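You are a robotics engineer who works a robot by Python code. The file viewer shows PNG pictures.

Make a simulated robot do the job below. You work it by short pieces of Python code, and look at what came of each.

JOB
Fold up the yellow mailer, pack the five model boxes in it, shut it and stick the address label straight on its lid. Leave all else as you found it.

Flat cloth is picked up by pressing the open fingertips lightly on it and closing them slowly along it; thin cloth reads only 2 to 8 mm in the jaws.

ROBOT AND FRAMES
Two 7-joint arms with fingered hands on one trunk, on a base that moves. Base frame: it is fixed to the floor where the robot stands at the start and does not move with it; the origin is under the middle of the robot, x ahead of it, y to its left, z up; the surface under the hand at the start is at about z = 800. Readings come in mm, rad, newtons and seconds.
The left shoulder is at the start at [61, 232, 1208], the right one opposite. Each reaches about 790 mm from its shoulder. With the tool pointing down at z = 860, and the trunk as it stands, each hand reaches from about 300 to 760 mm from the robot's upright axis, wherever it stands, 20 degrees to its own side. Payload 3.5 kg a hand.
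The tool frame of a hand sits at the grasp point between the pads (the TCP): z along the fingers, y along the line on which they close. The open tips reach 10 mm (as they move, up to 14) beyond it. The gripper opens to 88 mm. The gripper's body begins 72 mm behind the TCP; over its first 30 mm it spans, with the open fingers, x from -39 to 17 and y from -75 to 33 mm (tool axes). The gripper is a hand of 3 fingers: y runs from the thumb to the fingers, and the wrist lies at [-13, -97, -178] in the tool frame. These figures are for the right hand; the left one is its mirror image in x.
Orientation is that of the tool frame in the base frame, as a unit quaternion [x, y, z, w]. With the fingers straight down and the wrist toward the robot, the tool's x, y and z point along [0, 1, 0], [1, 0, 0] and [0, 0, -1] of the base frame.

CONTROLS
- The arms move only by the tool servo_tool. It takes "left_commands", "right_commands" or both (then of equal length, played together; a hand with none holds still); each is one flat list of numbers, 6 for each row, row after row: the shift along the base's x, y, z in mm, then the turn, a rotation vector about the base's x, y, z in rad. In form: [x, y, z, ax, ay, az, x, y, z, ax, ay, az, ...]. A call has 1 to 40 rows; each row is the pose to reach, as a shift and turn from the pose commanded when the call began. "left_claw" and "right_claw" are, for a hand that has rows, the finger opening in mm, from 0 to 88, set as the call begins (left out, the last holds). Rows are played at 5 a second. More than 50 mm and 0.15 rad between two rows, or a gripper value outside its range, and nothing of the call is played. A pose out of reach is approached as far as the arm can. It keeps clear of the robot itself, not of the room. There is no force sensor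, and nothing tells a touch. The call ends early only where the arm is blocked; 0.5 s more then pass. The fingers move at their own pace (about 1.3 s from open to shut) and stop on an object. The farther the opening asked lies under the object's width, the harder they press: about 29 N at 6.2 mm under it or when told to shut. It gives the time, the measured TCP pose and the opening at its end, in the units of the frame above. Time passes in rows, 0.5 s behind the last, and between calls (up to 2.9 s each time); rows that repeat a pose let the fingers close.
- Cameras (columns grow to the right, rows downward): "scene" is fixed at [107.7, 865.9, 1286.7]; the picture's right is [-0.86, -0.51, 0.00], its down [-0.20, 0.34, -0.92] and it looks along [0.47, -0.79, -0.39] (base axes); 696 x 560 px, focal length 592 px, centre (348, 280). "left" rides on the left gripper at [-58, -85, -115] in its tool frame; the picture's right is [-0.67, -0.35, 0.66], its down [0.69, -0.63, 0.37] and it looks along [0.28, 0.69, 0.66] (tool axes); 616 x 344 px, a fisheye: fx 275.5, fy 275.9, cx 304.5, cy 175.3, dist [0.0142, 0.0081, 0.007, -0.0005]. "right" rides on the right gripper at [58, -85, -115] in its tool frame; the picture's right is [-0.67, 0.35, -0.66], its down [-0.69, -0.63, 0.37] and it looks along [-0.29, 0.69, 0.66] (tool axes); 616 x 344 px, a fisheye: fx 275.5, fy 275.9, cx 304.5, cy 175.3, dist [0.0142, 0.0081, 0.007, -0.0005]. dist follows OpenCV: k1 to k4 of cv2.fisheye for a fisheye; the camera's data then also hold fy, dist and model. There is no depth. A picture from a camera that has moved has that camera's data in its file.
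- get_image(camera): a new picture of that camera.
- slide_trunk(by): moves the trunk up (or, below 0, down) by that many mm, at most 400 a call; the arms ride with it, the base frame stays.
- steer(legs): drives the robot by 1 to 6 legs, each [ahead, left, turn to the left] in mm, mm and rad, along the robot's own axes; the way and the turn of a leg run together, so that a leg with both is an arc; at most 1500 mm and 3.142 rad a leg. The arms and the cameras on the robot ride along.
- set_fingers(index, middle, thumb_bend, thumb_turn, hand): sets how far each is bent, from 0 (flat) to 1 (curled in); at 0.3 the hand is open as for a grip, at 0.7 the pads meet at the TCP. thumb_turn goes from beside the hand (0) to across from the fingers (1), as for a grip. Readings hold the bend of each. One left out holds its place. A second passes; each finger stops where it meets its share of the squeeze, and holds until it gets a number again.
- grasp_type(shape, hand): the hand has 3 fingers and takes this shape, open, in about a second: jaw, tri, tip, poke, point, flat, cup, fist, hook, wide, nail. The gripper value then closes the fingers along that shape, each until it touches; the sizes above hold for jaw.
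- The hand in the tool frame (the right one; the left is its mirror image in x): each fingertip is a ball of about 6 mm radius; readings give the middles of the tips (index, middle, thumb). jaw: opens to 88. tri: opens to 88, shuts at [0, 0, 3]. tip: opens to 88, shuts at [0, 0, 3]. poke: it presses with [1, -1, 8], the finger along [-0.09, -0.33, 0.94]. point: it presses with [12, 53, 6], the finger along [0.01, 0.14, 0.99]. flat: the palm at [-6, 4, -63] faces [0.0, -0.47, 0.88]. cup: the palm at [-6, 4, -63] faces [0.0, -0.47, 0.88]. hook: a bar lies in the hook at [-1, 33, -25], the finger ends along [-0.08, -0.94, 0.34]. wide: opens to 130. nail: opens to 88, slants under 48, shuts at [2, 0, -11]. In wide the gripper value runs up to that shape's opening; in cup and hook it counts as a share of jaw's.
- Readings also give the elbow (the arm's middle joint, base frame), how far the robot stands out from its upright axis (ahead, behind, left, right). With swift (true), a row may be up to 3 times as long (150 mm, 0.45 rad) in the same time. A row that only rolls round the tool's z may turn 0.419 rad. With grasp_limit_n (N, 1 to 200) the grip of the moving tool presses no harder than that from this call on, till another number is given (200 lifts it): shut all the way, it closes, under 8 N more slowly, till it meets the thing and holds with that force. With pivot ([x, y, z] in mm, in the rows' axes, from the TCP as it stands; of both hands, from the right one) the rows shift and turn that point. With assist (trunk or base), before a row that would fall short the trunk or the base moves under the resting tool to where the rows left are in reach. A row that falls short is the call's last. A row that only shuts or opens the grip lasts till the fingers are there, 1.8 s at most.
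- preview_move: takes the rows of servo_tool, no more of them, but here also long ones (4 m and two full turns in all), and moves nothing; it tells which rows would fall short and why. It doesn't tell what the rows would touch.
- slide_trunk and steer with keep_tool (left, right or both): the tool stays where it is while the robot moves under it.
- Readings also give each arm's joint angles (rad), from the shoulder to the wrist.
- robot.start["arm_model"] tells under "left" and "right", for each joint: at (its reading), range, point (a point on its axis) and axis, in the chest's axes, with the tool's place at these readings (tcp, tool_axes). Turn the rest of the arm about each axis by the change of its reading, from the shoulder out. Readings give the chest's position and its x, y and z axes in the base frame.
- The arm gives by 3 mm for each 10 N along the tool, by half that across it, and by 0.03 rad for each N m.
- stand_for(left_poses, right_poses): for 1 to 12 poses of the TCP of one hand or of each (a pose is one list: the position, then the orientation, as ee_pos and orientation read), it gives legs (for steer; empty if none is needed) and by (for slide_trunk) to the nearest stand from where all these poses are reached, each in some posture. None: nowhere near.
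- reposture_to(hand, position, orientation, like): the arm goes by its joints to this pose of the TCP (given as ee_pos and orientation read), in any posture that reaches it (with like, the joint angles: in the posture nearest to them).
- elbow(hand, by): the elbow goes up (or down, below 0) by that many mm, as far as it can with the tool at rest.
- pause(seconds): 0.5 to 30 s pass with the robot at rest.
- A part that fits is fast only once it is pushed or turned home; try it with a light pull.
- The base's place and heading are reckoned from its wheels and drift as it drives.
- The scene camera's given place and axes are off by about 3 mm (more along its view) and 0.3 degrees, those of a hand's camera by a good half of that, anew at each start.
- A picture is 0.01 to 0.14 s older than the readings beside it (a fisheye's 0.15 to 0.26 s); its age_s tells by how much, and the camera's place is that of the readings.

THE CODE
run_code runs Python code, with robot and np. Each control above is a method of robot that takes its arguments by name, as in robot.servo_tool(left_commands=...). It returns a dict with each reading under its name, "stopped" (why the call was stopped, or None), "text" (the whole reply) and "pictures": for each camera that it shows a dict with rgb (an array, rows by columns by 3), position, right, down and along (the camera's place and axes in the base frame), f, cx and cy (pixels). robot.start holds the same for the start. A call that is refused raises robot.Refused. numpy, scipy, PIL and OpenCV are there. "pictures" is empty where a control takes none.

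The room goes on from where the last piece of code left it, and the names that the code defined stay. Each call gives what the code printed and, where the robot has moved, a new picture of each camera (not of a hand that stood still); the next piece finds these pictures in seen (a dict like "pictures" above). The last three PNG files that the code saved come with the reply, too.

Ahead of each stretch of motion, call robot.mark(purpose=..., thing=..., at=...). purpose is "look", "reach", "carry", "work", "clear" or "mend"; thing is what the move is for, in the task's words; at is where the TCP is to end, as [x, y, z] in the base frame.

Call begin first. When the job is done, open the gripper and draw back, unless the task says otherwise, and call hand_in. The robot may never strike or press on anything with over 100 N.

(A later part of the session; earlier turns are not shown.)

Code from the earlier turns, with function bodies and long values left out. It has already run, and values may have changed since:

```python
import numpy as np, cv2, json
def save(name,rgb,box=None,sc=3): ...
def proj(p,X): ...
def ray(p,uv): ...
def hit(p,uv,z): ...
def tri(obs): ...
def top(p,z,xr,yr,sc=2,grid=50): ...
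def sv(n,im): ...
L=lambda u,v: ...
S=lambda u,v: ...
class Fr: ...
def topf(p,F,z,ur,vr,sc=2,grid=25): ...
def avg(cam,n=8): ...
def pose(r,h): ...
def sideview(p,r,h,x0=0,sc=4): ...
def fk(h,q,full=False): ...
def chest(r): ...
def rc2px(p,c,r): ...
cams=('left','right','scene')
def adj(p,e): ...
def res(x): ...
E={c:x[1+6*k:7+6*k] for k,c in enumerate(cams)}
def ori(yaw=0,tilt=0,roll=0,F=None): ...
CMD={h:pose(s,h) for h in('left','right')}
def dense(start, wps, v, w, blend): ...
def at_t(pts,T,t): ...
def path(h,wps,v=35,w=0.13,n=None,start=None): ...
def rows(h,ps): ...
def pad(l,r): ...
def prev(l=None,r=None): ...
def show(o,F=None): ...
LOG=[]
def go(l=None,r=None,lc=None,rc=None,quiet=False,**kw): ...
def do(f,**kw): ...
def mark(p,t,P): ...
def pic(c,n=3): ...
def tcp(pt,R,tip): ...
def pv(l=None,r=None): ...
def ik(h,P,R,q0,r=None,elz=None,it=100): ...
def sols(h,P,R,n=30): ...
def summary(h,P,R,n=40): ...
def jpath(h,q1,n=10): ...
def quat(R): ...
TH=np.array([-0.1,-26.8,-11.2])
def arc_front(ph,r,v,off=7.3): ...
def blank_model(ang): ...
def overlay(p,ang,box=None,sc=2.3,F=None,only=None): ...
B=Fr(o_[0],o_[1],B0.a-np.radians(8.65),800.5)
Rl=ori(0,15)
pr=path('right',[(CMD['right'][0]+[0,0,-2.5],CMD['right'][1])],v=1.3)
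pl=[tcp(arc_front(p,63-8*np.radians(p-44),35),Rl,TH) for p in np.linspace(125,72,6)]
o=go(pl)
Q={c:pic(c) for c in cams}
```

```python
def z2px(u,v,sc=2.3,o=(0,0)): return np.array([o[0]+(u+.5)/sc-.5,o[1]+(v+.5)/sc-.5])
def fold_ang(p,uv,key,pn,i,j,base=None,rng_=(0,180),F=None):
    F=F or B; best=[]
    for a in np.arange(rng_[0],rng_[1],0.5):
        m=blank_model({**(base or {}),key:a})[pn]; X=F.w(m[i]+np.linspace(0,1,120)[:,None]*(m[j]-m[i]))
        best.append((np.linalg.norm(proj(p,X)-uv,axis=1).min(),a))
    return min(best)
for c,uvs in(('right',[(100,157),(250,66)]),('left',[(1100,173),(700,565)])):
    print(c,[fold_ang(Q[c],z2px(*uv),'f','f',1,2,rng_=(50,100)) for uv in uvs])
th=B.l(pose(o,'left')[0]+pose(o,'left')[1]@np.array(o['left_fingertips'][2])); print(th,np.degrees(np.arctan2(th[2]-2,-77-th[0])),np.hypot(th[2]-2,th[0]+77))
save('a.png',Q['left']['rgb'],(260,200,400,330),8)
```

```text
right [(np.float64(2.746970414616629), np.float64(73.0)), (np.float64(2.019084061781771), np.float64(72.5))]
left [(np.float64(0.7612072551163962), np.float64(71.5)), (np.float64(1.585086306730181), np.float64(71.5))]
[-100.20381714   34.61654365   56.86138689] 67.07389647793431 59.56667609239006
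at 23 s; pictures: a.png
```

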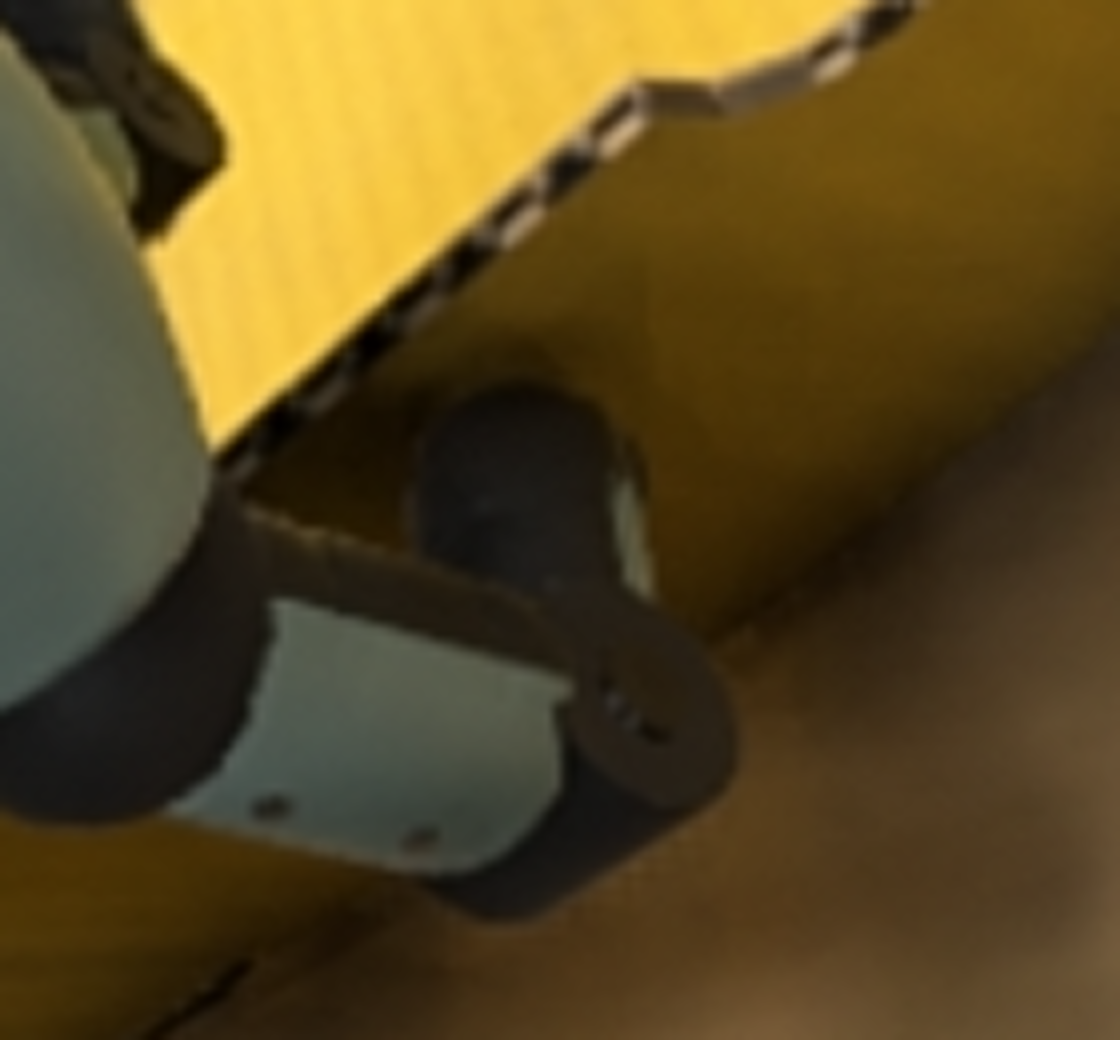

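```python
def fw(p,v=35): return tcp(arc_front(p,63-4.5*np.radians(p-44),v),ori(0,np.interp(p,[72,162],[15,4])),TH)
pl=[fw(p) for p in np.linspace(84,162,8)]
print(pv(pl))
mark('work','front wall of the mailer',pl[-1][0])
o=go(pl)
Q={c:pic(c) for c in cams}
sv('a.png',overlay(Q['right'],{'f':162})); sv('c.png',overlay(Q['scene'],{'f':162},(290,220,540,390),6))
```

```text
every row is in reach
t 24.6 stopped None
left tcp(box) [-7.1 31.6 30.1] err [-7.  -3.5 13.9] [-0.2  0.5 -0.1] w 41.2 nail [0.59, 0.93, 0.38, 1.0]
   tips tool [[-1.0, 26.2, -11.0], [7.9, -3.7, -39.2], [0.5, -26.9, -12.2]] box [[18.4, 30.6, 42.7], [-13.2, 39.6, 69.0], [-34.7, 32.2, 40.6]]
   q [1.262, 0.154, -1.408, 1.365, 0.934, -1.641, 2.108] elbow [328.9, 190.9, 1064.3]
right tcp(box) [  6.8 -50.   11.9] err [-2.   0.   6.9] [ 0.3 -0.7 -0. ] w 67.6 jaw [0.39, 0.38, 0.39, 1.0]
   tips tool [[5.4, 39.4, 3.0], [-10.1, 41.3, 2.2], [-1.3, -40.6, 2.1]] box [[5.9, -10.2, 9.1], [21.5, -10.1, 10.1], [3.6, -90.5, 9.5]]
   q [0.86, 0.845, -0.925, 1.377, 2.016, -1.171, -0.74] elbow [258.4, -417.4, 1054.8]
chest [-4.1, 0.8, 1185.2] [-1.6, 4.1, 0.002]
at 25 s; pictures: scene, right, left, a.png, c.png
```

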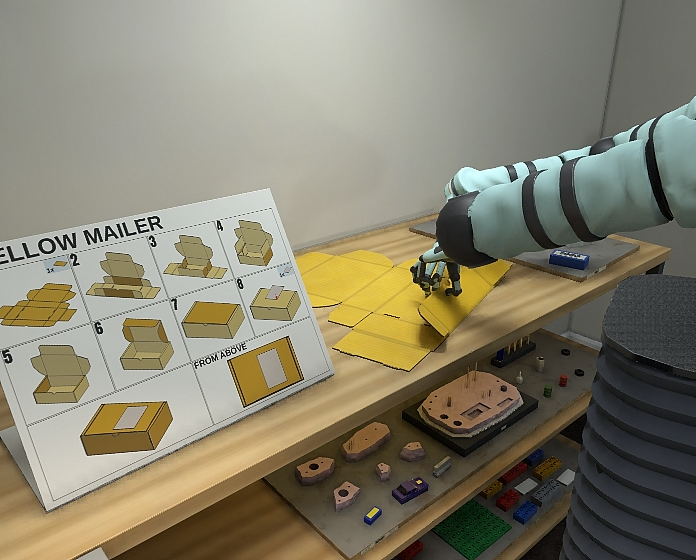

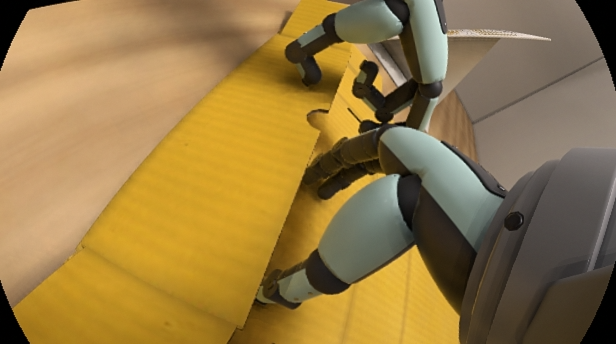

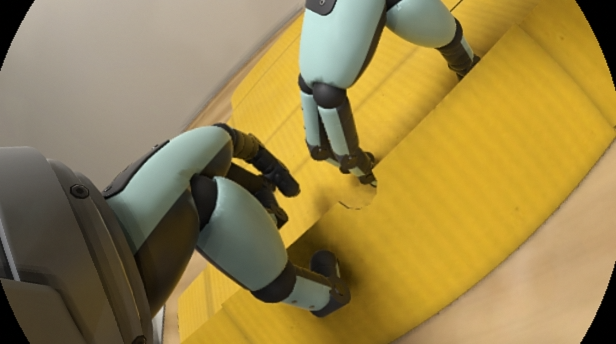

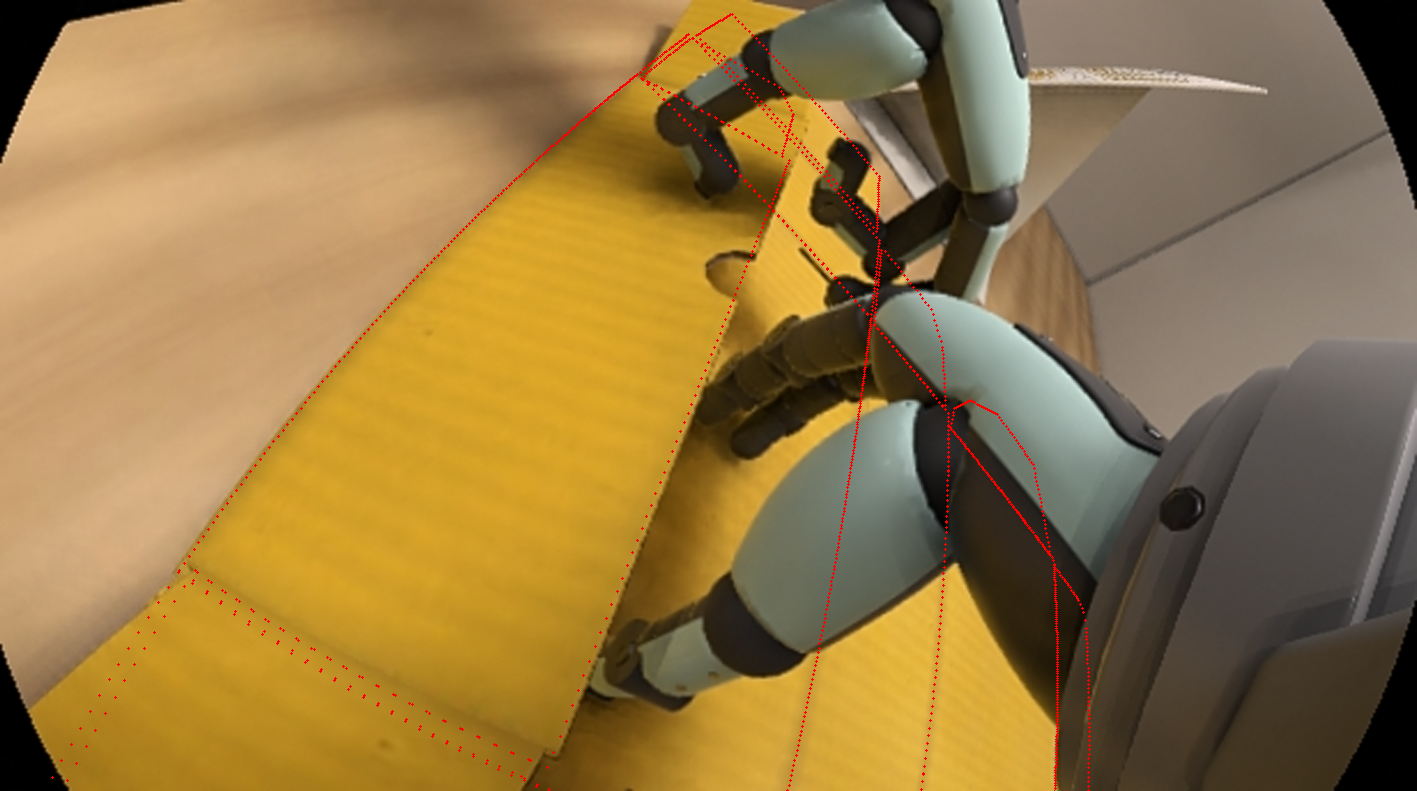

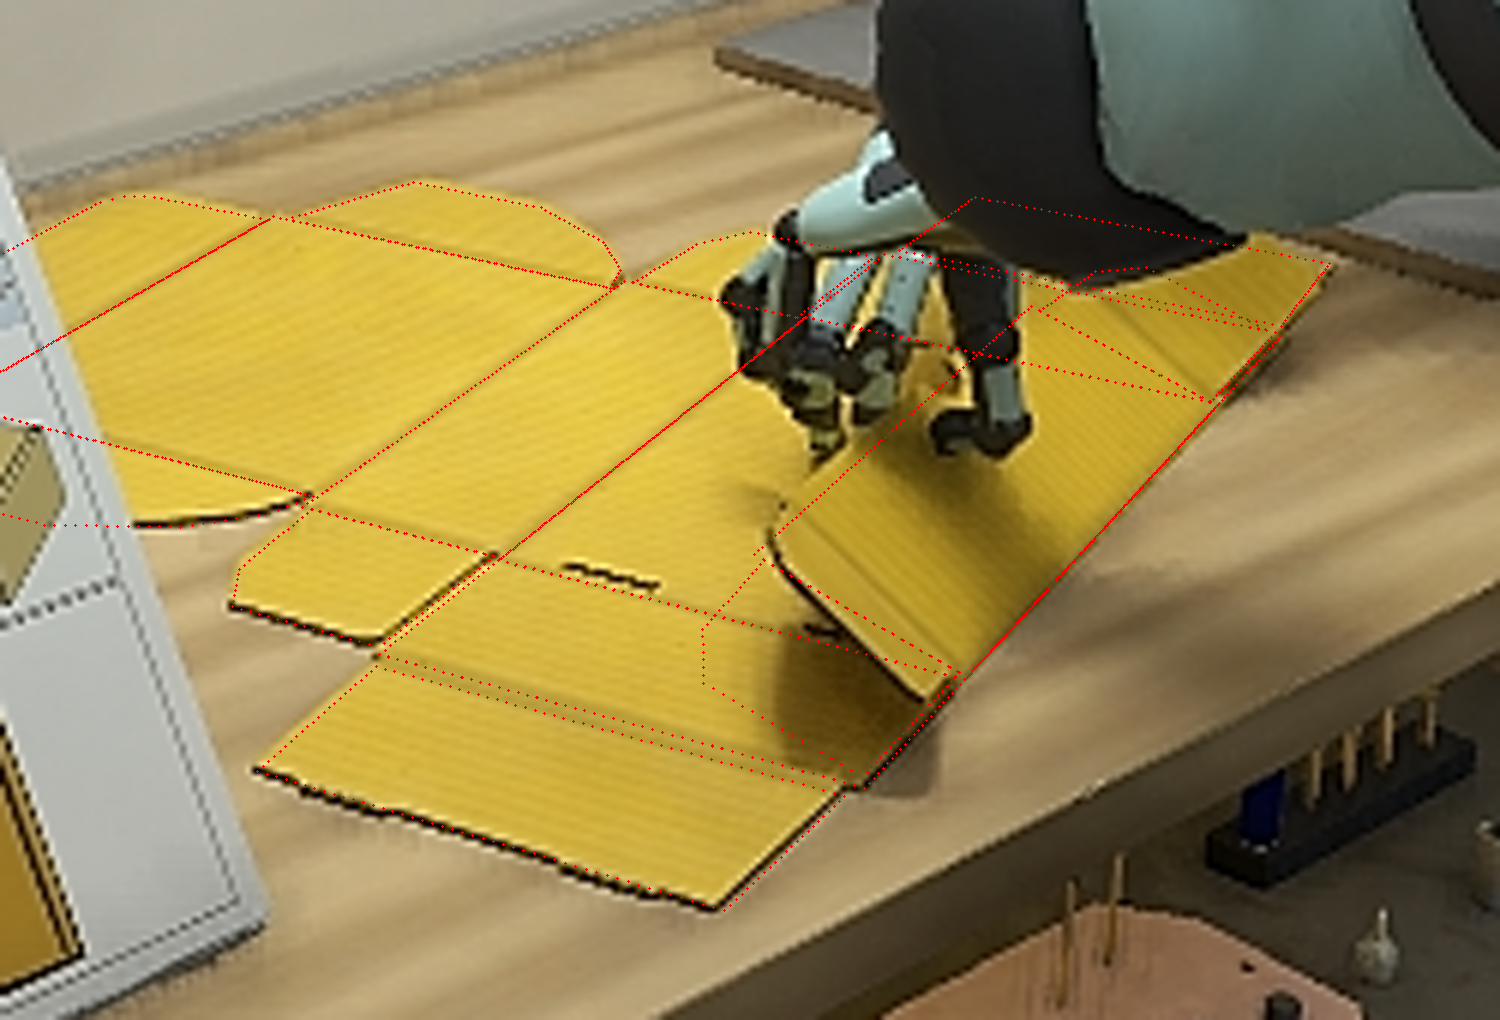

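```python
print([fold_ang(Q['right'],z2px(*uv),'f','f',1,2,rng_=(120,170)) for uv in[(700,400),(600,650)]])
pl=[fw(p) for p in np.linspace(145,58,8)]
mark('clear','front wall of the mailer',pl[-1][0])
o=go(pl)
Q={c:pic(c) for c in cams}
sv('a.png',overlay(Q['right'],{'f':80})); sv('b.png',overlay(Q['left'],{'f':80})); sv('c.png',overlay(Q['scene'],{'f':80},(290,220,540,390),6))
```

```text
[(np.float64(0.6987235879208904), np.float64(152.5)), (np.float64(0.23874212494574532), np.float64(155.0))]
t 26.6 stopped None
left tcp(box) [-86.7  35.5  47.9] err [0.  0.4 1.2] [-0.1 -0.1 -0. ] w 40.6 nail [0.59, 0.93, 0.39, 1.0]
   tips tool [[-1.0, 26.2, -11.0], [7.9, -3.7, -39.2], [0.0, -25.7, -12.7]] box [[-64.3, 34.5, 65.4], [-100.5, 43.5, 84.8], [-114.8, 35.5, 53.5]]
   q [1.131, 0.145, -1.477, 1.73, 0.841, -2.145, 2.508] elbow [312.3, 202.3, 1024.3]
right tcp(box) [  9.3 -49.4  11.9] err [0.5 0.7 6.9] [ 0.2 -0.5  0.3] w 67.4 jaw [0.39, 0.39, 0.39, 0.99]
   tips tool [[5.4, 39.4, 3.0], [-8.5, 40.4, 2.5], [0.1, -40.8, 1.7]] box [[8.1, -9.6, 9.0], [22.0, -10.1, 9.6], [4.9, -89.9, 10.0]]
   q [0.862, 0.852, -0.925, 1.393, 2.018, -1.173, -0.73] elbow [261.0, -418.1, 1051.9]
chest [1.2, -1.7, 1184.8] [-1.4, 4.1, 0.002]
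at 27 s; pictures: scene, left, a.png, b.png, c.png
```

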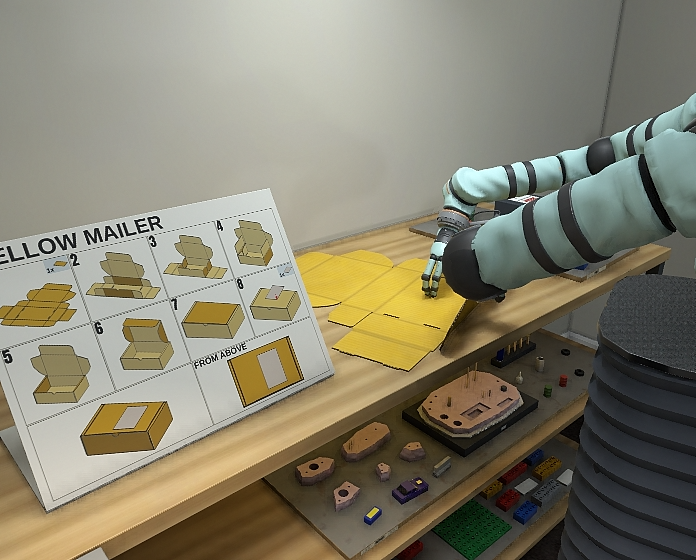

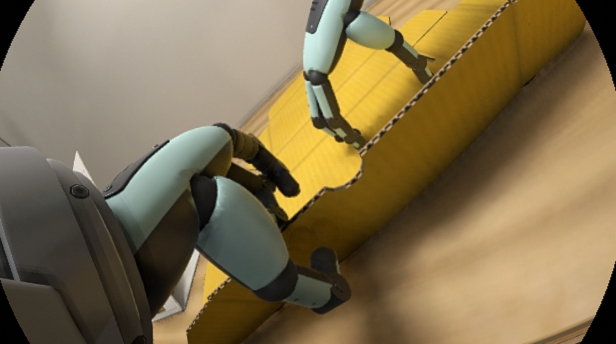

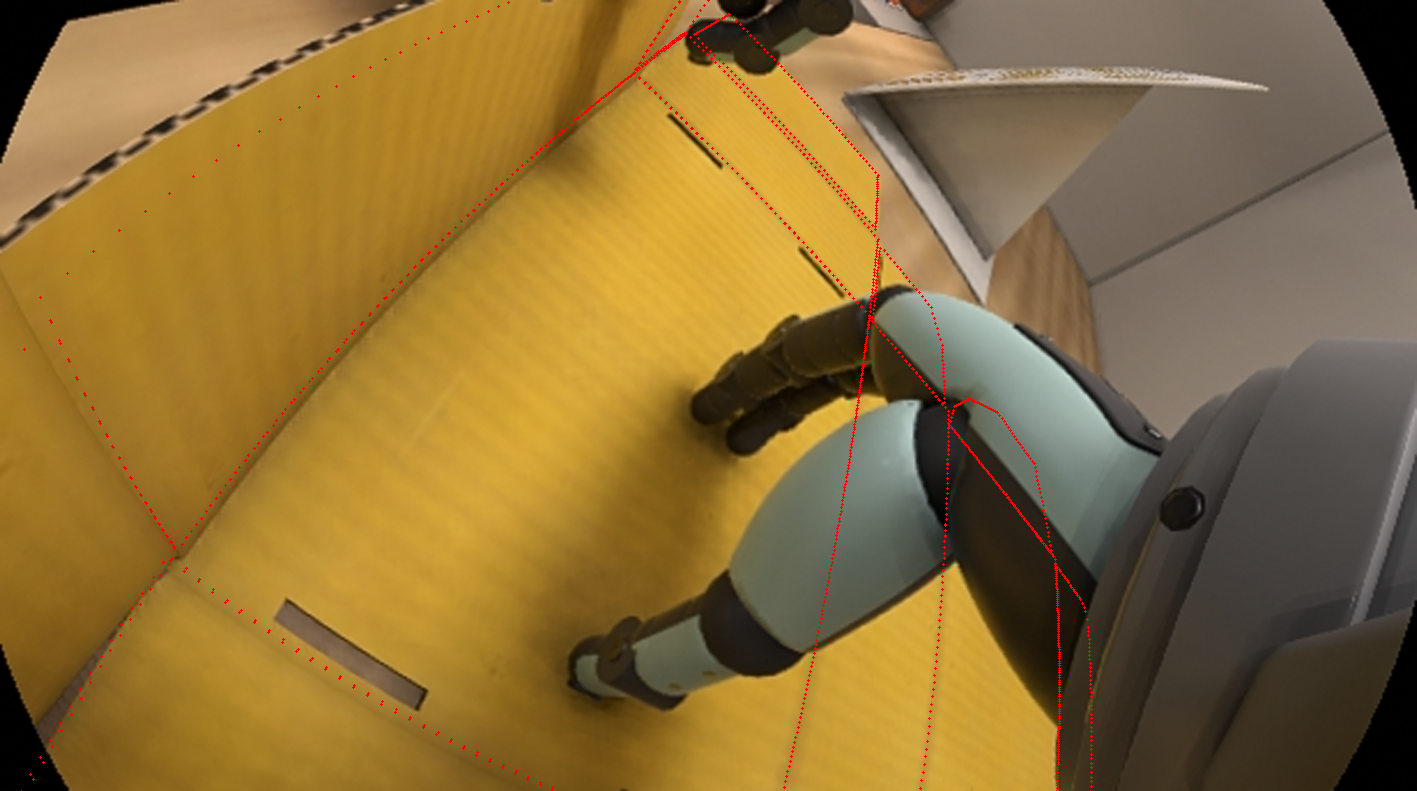

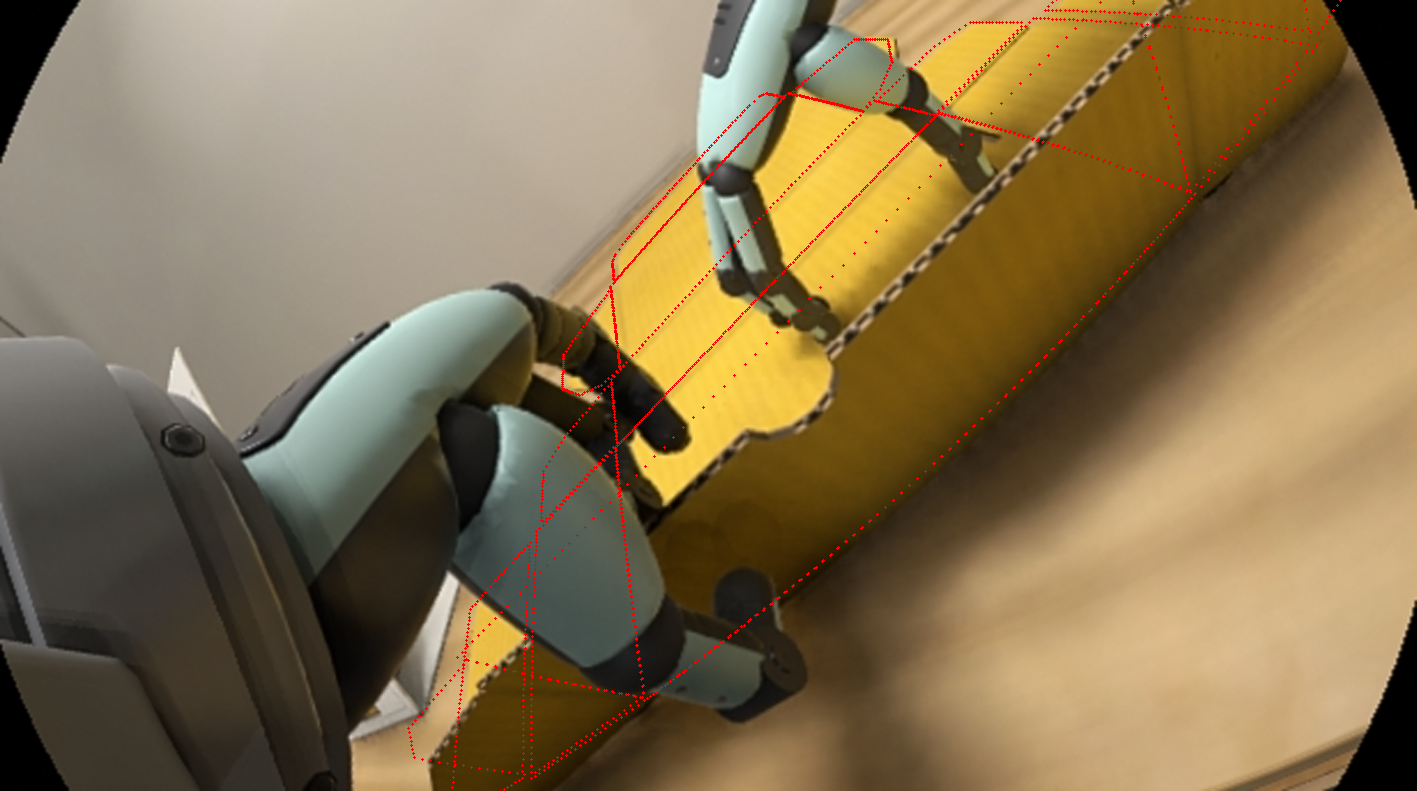

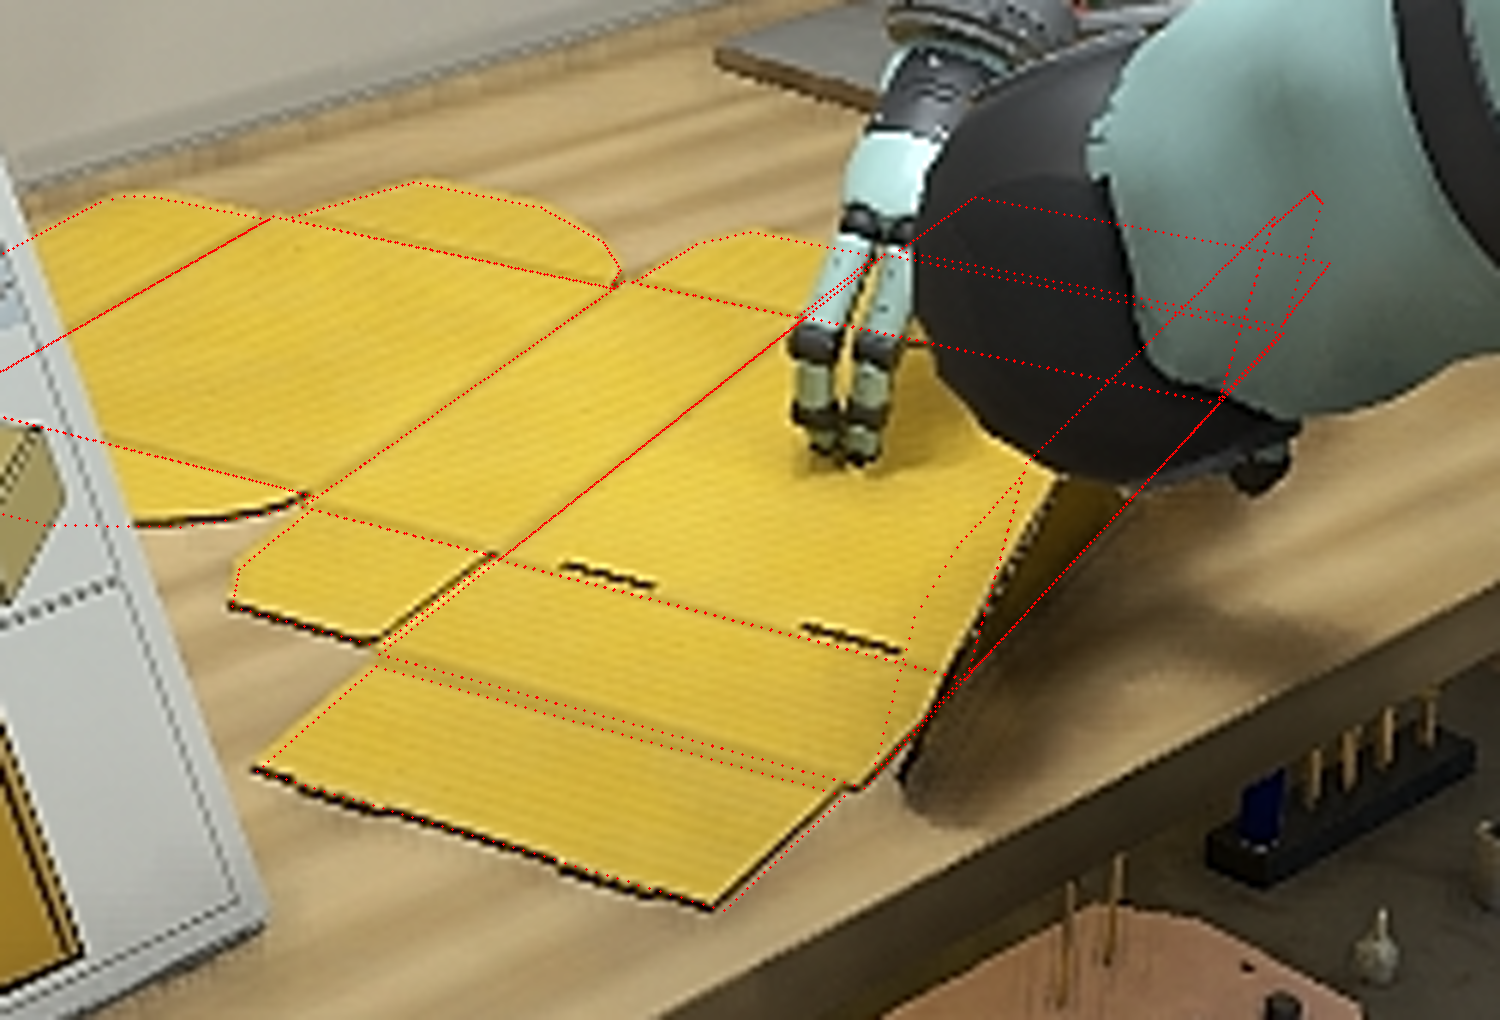

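```python
pl=path('left',[tcp(B.w(-112,38,85),ori(0,15),TH)+(20,),tcp(B.w(-95,90,115),ori(-15,10),TH)+(30,)])
mark('clear','front wall of the mailer',pl[-1][0])
o=go(pl)
Q={c:pic(c) for c in cams}
sv('a.png',overlay(Q['right'],{'f':80})); sv('b.png',overlay(Q['left'],{'f':80})); sv('c.png',overlay(Q['scene'],{'f':80},(290,220,540,390),6))
```

```text
t 27.9 stopped None
left tcp(box) [-67.5  84.3 108.9] err [0.1 1.6 0.3] [0.  0.  0.1] w 40.6 nail [0.59, 0.93, 0.39, 1.0]
   tips tool [[-1.0, 26.2, -11.0], [7.9, -3.7, -39.2], [0.0, -25.7, -12.7]] box [[-44.7, 77.2, 124.3], [-75.6, 94.6, 146.9], [-94.1, 91.4, 117.0]]
   q [1.26, 0.468, -1.389, 2.016, 0.937, -1.838, 2.142] elbow [340.2, 283.7, 1088.3]
right tcp(box) [  9.3 -49.2  11.9] err [0.5 0.9 6.9] [ 0.2 -0.5  0.3] w 67.4 jaw [0.39, 0.39, 0.39, 0.99]
   tips tool [[5.4, 39.4, 3.0], [-8.5, 40.4, 2.5], [0.1, -40.8, 1.7]] box [[8.1, -9.4, 9.0], [22.0, -9.9, 9.6], [4.9, -89.7, 10.0]]
   q [0.86, 0.85, -0.925, 1.389, 2.018, -1.173, -0.733] elbow [257.3, -417.9, 1051.8]
chest [1.6, 0.5, 1184.7] [-1.4, 4.1, 0.002]
at 28 s; pictures: scene, left, a.png, b.png, c.png
```

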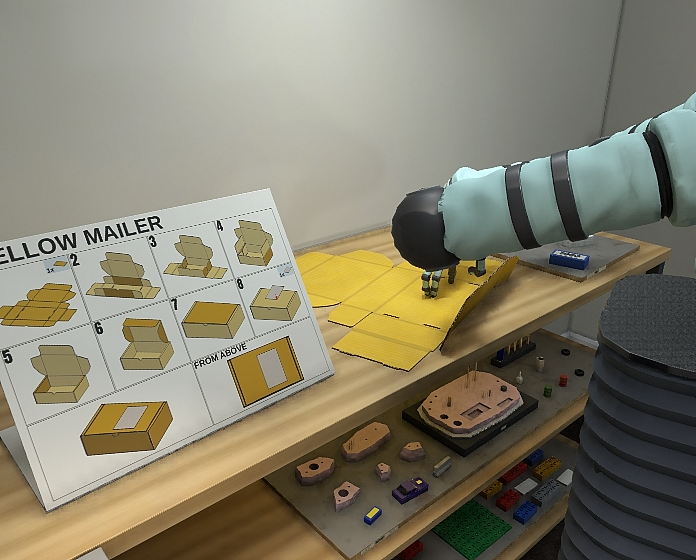

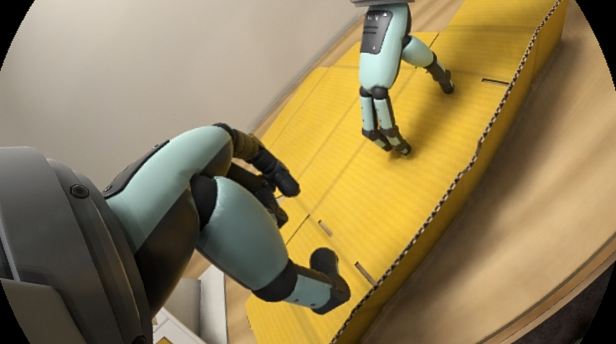

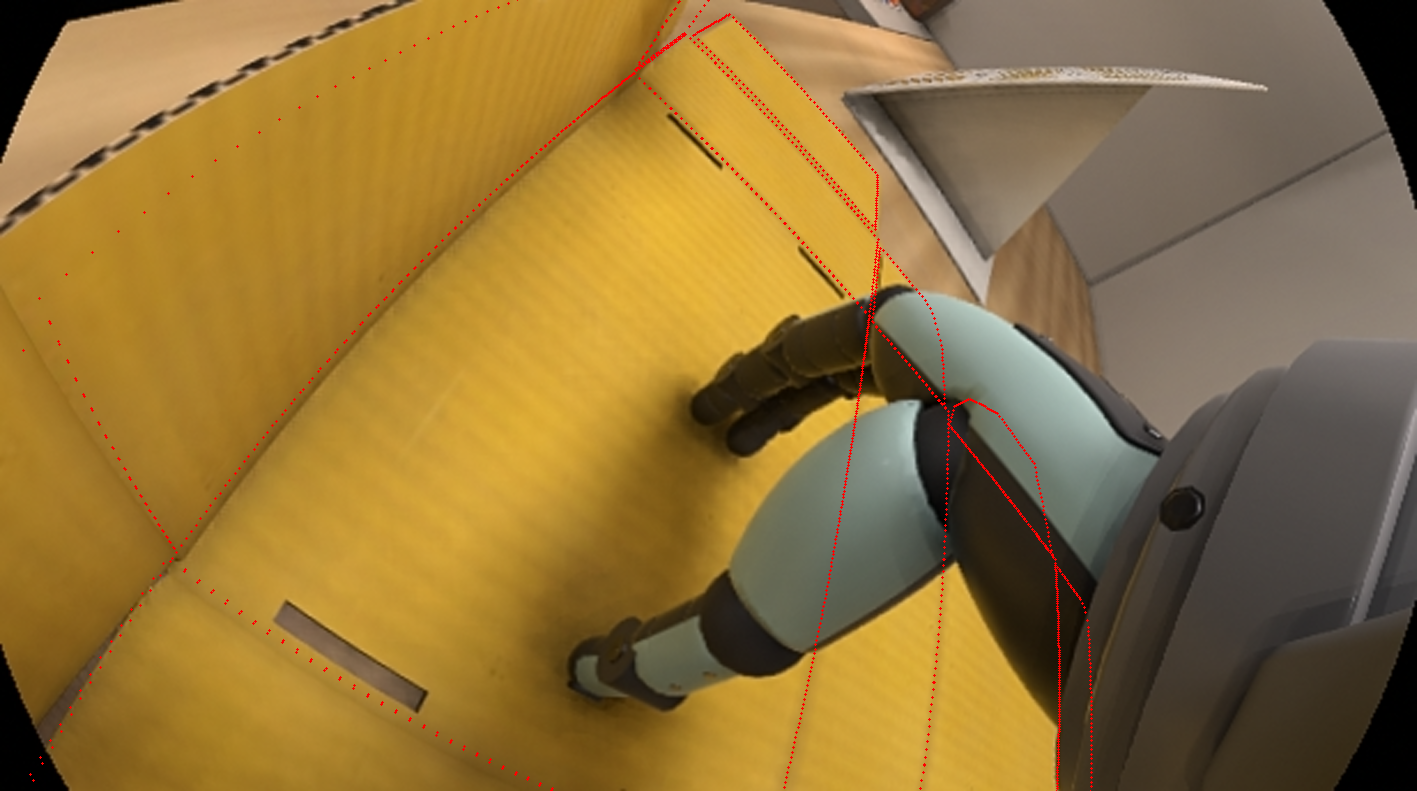

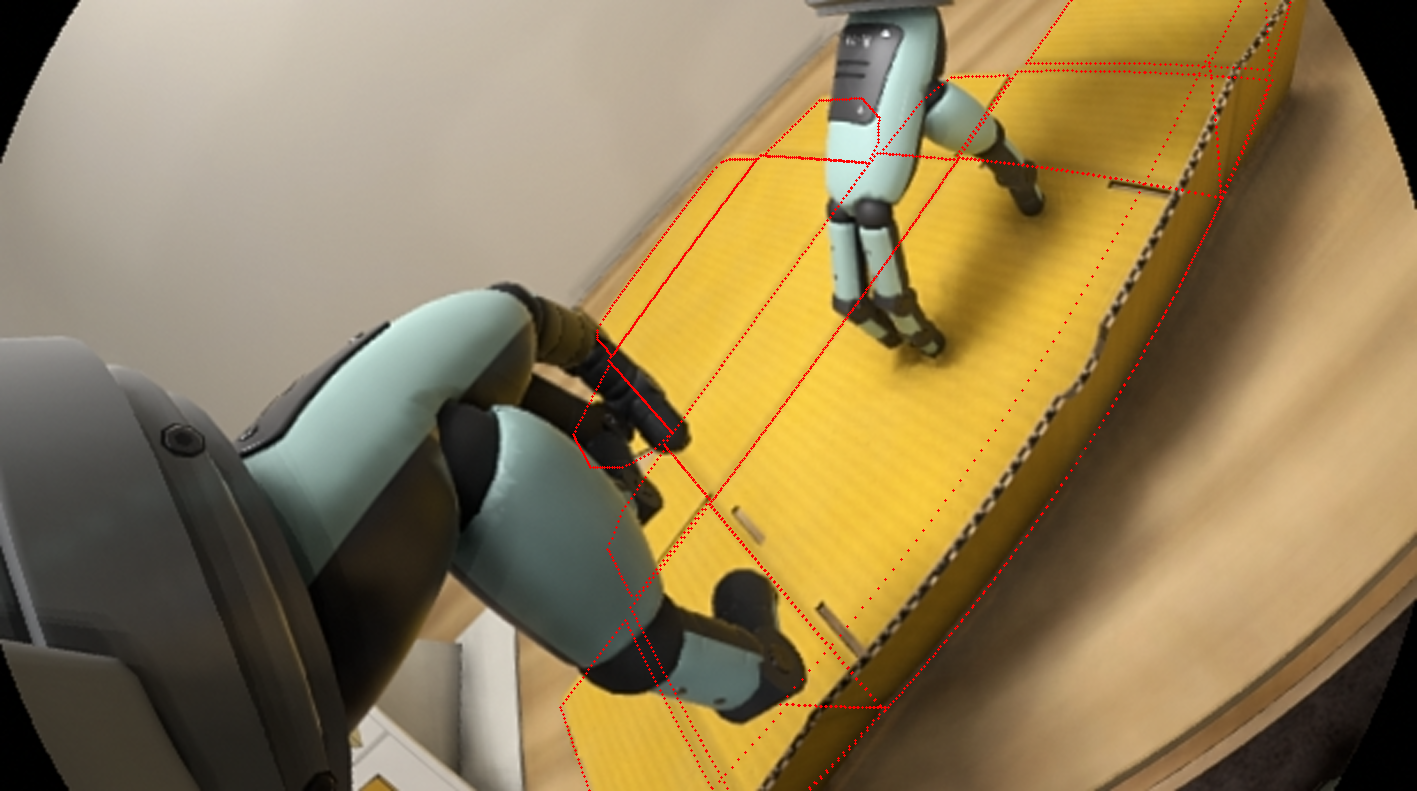

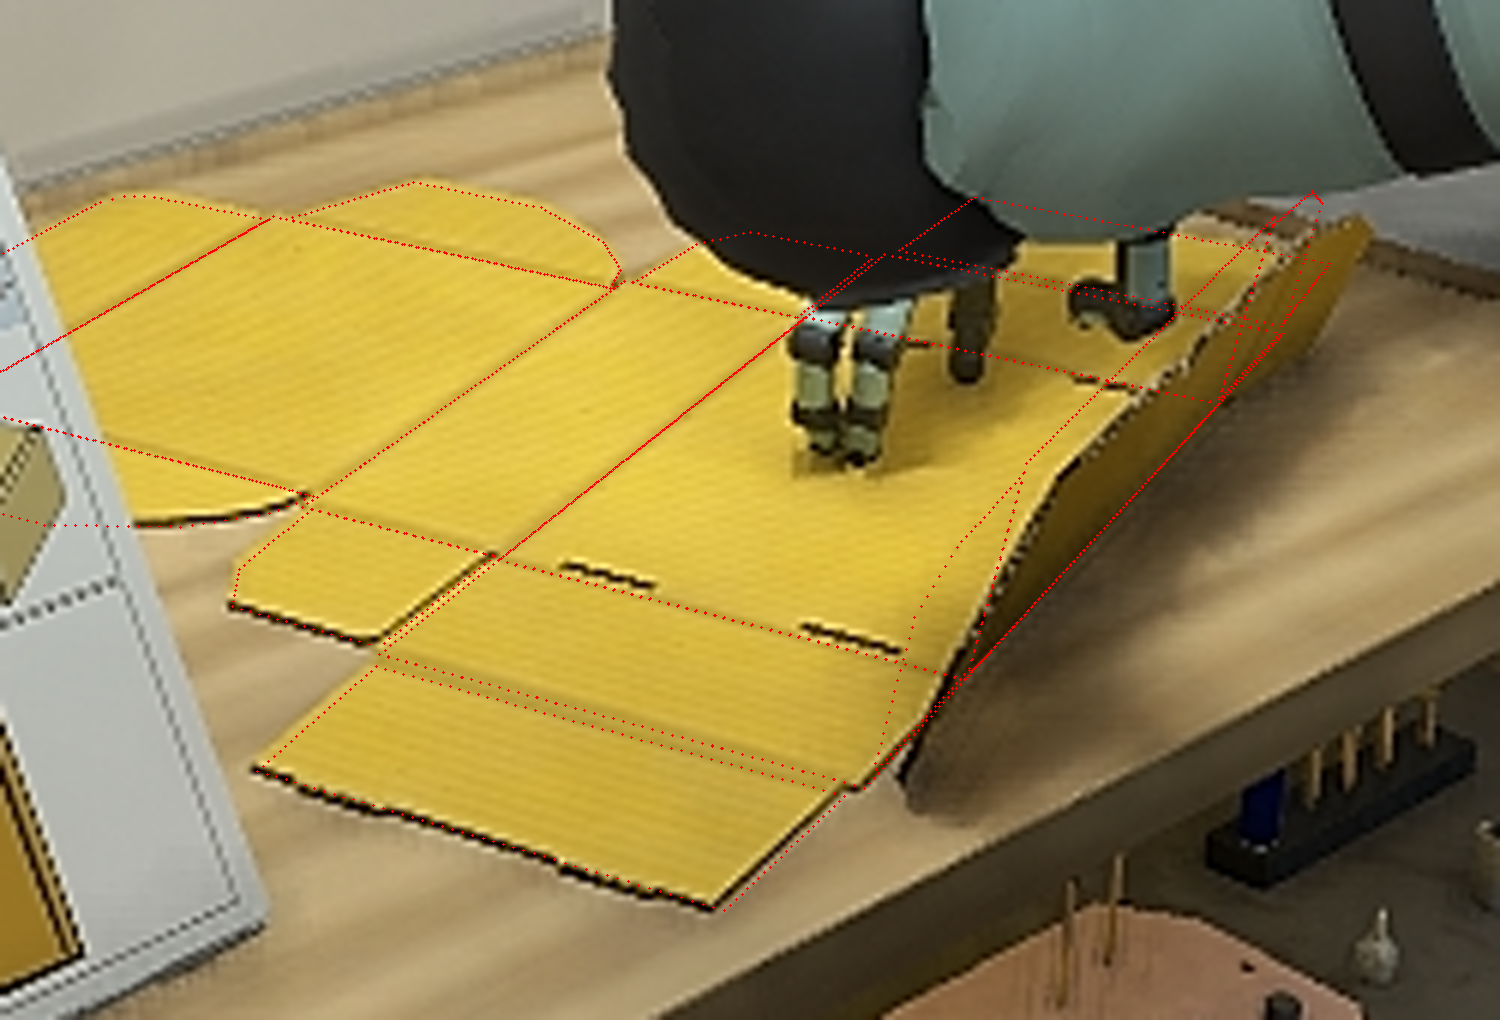

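```python
for i,o in enumerate(LOG): print(i,o['clock'],list(o['pictures']))
def sv2(p,r,h,x0=0,sc=10,yr=(60,-65),zr=(-80,15)):
    P,R=pose(r,h)
    ys=np.arange(yr[0],yr[1],-1/sc); zs=np.arange(zr[0],zr[1],1/sc)
    Y,Z=np.meshgrid(ys,zs); X=P+np.stack([np.full_like(Y,x0),Y,Z],-1)@R.T
    uv=proj(p,X).astype(np.float32); im=cv2.remap(p['rgb'],uv[...,0],uv[...,1],cv2.INTER_CUBIC)
    im=(255*(im/255.)**0.6).astype(np.uint8)
    for y in range(-60,60,10):
        for z in range(-70,15,10):
            cv2.drawMarker(im,(int((yr[0]-y)*sc),int((z-zr[0])*sc)),(255,0,0),cv2.MARKER_CROSS,6,1)
        cv2.putText(im,str(y),(int((yr[0]-y)*sc)-12,12),0,0.45,(255,0,0),1)
    for z in range(-70,15,10): cv2.putText(im,str(z),(2,int((z-zr[0])*sc)+4),0,0.45,(255,0,0),1)
    for t in r[h+'_fingertips']: cv2.circle(im,(int((yr[0]-t[1])*sc),int((t[2]-zr[0])*sc)),6*sc,(0,255,0),1)
    return im
o=LOG[8]; sv('a.png',sv2(adj(o['pictures']['right'],E['right']),o,'left'))
o=LOG[-1]; sv('b.png',sv2(Q['scene'],o,'left'))
sv('c.png',sv2(Q['left'],o,'left'))
```

```text
0 0.9 []
1 5.1 []
2 9.7 []
3 11.0 []
4 15.5 []
5 16.7 []
6 20.5 []
7 22.6 []
8 24.6 []
9 26.6 []
10 27.9 []
Traceback (most recent call last):
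  File "code25", line 16, in <module>
    o=LOG[8]; sv('a.png',sv2(adj(o['pictures']['right'],E['right']),o,'left'))
                                 ~~~~~~~~~~~~~^^^^^^^^^
KeyError: 'right'
at 28 s; pictures: none, as the robot has not moved
```

```python
o=LOG[-1]; Q={c:pic(c,8) for c in cams}
sv('b.png',sv2(Q['scene'],o,'left'))
sv('c.png',sv2(Q['left'],o,'left'))
```

```text
at 28 s; pictures: b.png, c.png
```

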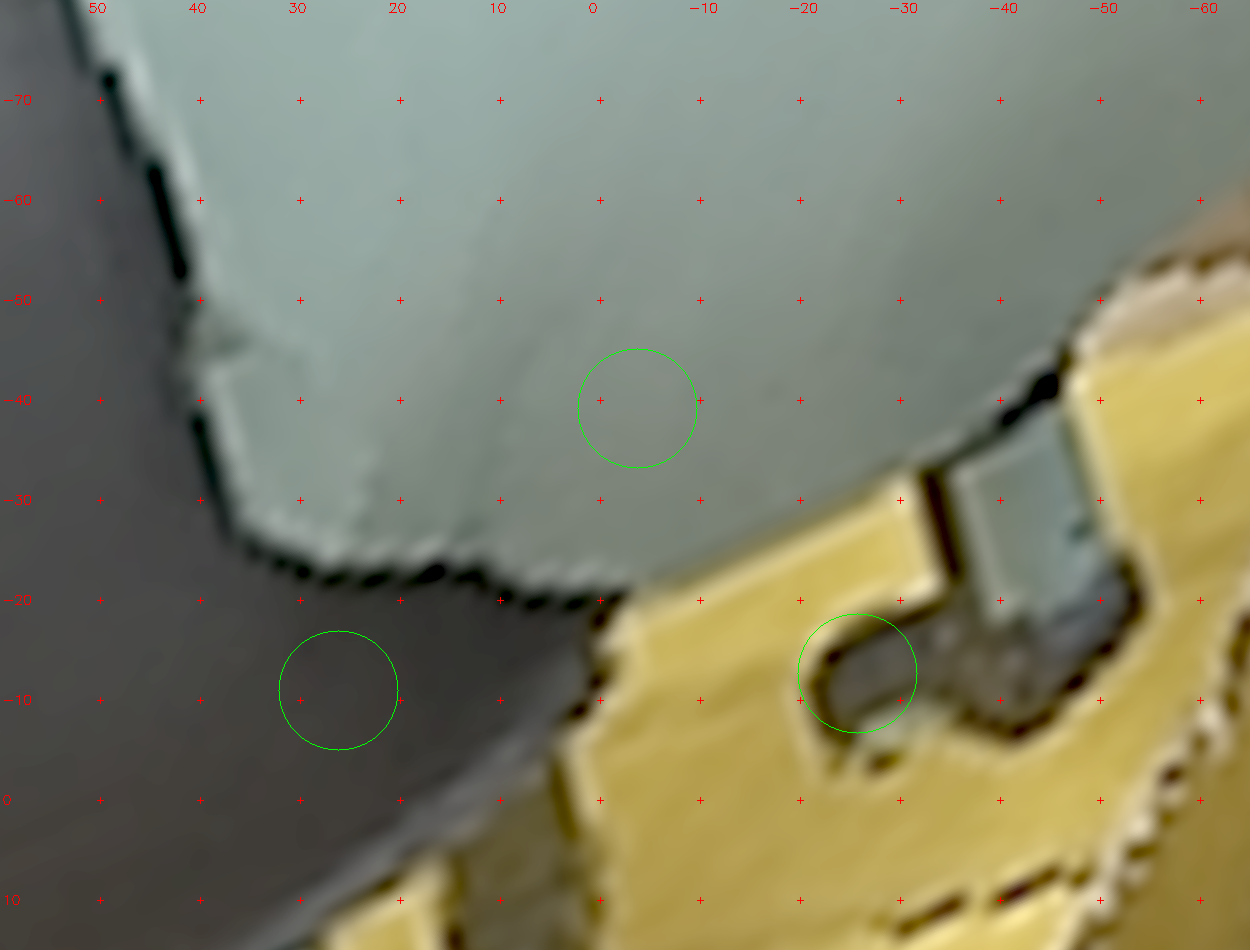

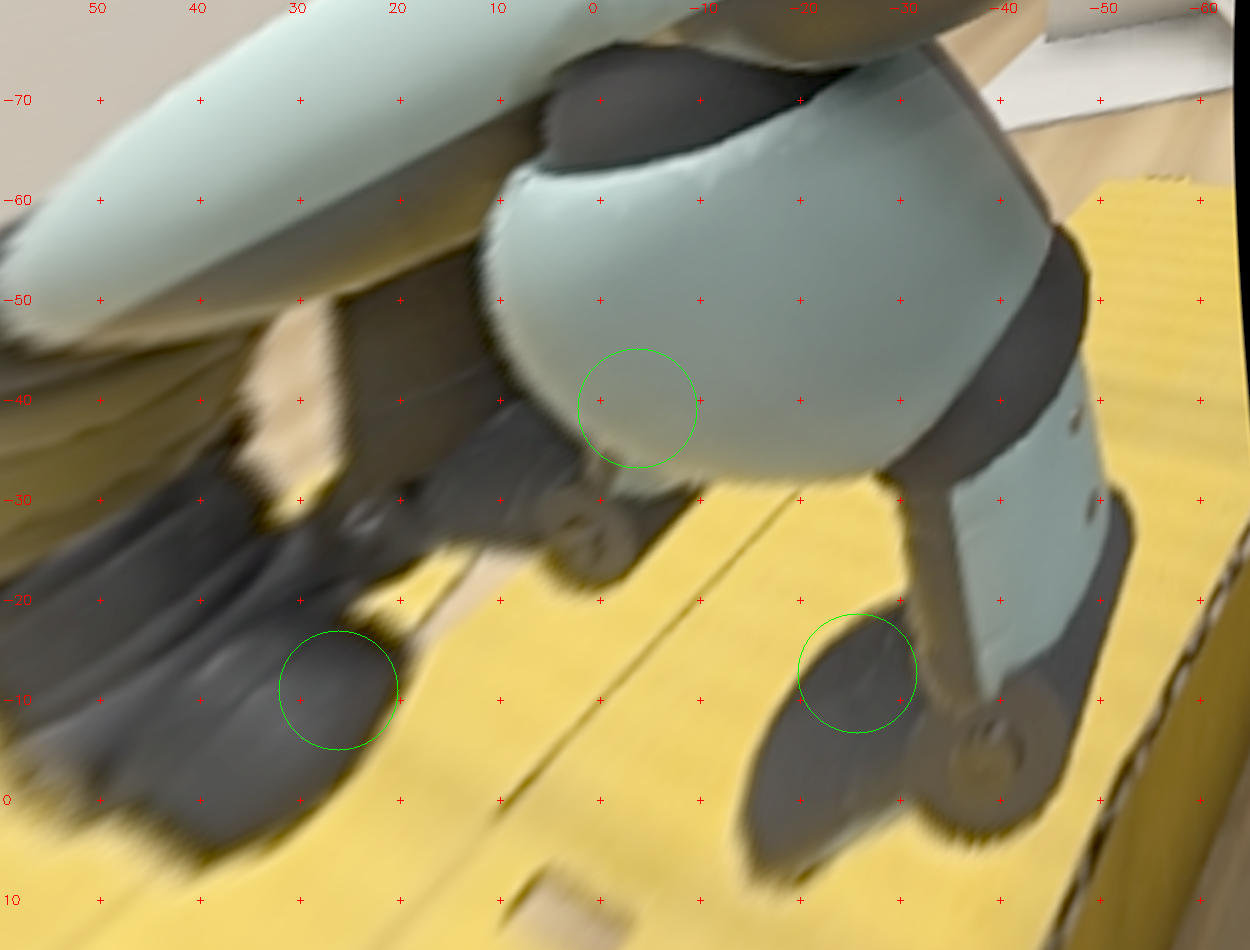

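```python
def ear_pt(su,sv_,phi,beta,w,r,off):
    # su: -1 front, +1 back; sv_: +1 left, -1 right; off: out from the ear's outer face
    f=np.radians(phi); b=np.radians(beta)
    er=np.array([su*np.cos(f),0,np.sin(f)]); n=np.array([-su*np.sin(f),0,np.cos(f)]); vh=np.array([0,sv_,0.])
    return B.w(np.array([su*77,sv_*115.5,2])+r*er+w*(np.cos(b)*vh+np.sin(b)*n)+off*(np.sin(b)*vh-np.cos(b)*n))
FG={'left':np.array([2.3,36,3.]),'right':np.array([-2.3,36,3.])}   # middle of the two fingertips at claw 60
def ear_front_path(h,sg):
    Rr=lambda b: ori(-sg*np.interp(b,[0,90,140],[15,10,0]),8)
    st=ear_pt(-1,sg,72,-10,50,40,20)
    wp=[tcp(st+[0,0,55],Rr(0),FG[h])+(35,),tcp(st,Rr(0),FG[h])+(25,)]
    arc=[tcp(ear_pt(-1,sg,np.interp(b,[0,50,100,140],[74,84,82,76]),b,50,40,8+6*abs(np.sin(np.radians(b)))),Rr(b),FG[h]) for b in np.linspace(0,142,12)]
    return path(h,wp)+arc
pl=ear_front_path('left',1); print(len(pl),pv(pl))
print(np.round([B.l(p) for p,r in pl]))
```

```text
18 every row is in reach
[[ -90.  106.  102.]
 [-113.  129.   95.]
 [-136.  152.   89.]
 [-152.  168.   77.]
 [-152.  168.   53.]
 [-152.  168.   29.]
 [-131.  173.   36.]
 [-120.  173.   39.]
 [-108.  171.   42.]
 [ -97.  168.   43.]
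 [ -86.  162.   43.]
 [ -78.  154.   44.]
 [ -72.  144.   45.]
 [ -69.  133.   46.]
 [ -68.  120.   47.]
 [ -70.  106.   48.]
 [ -76.   93.   49.]
 [ -84.   81.   48.]]
at 28 s; pictures: scene
```

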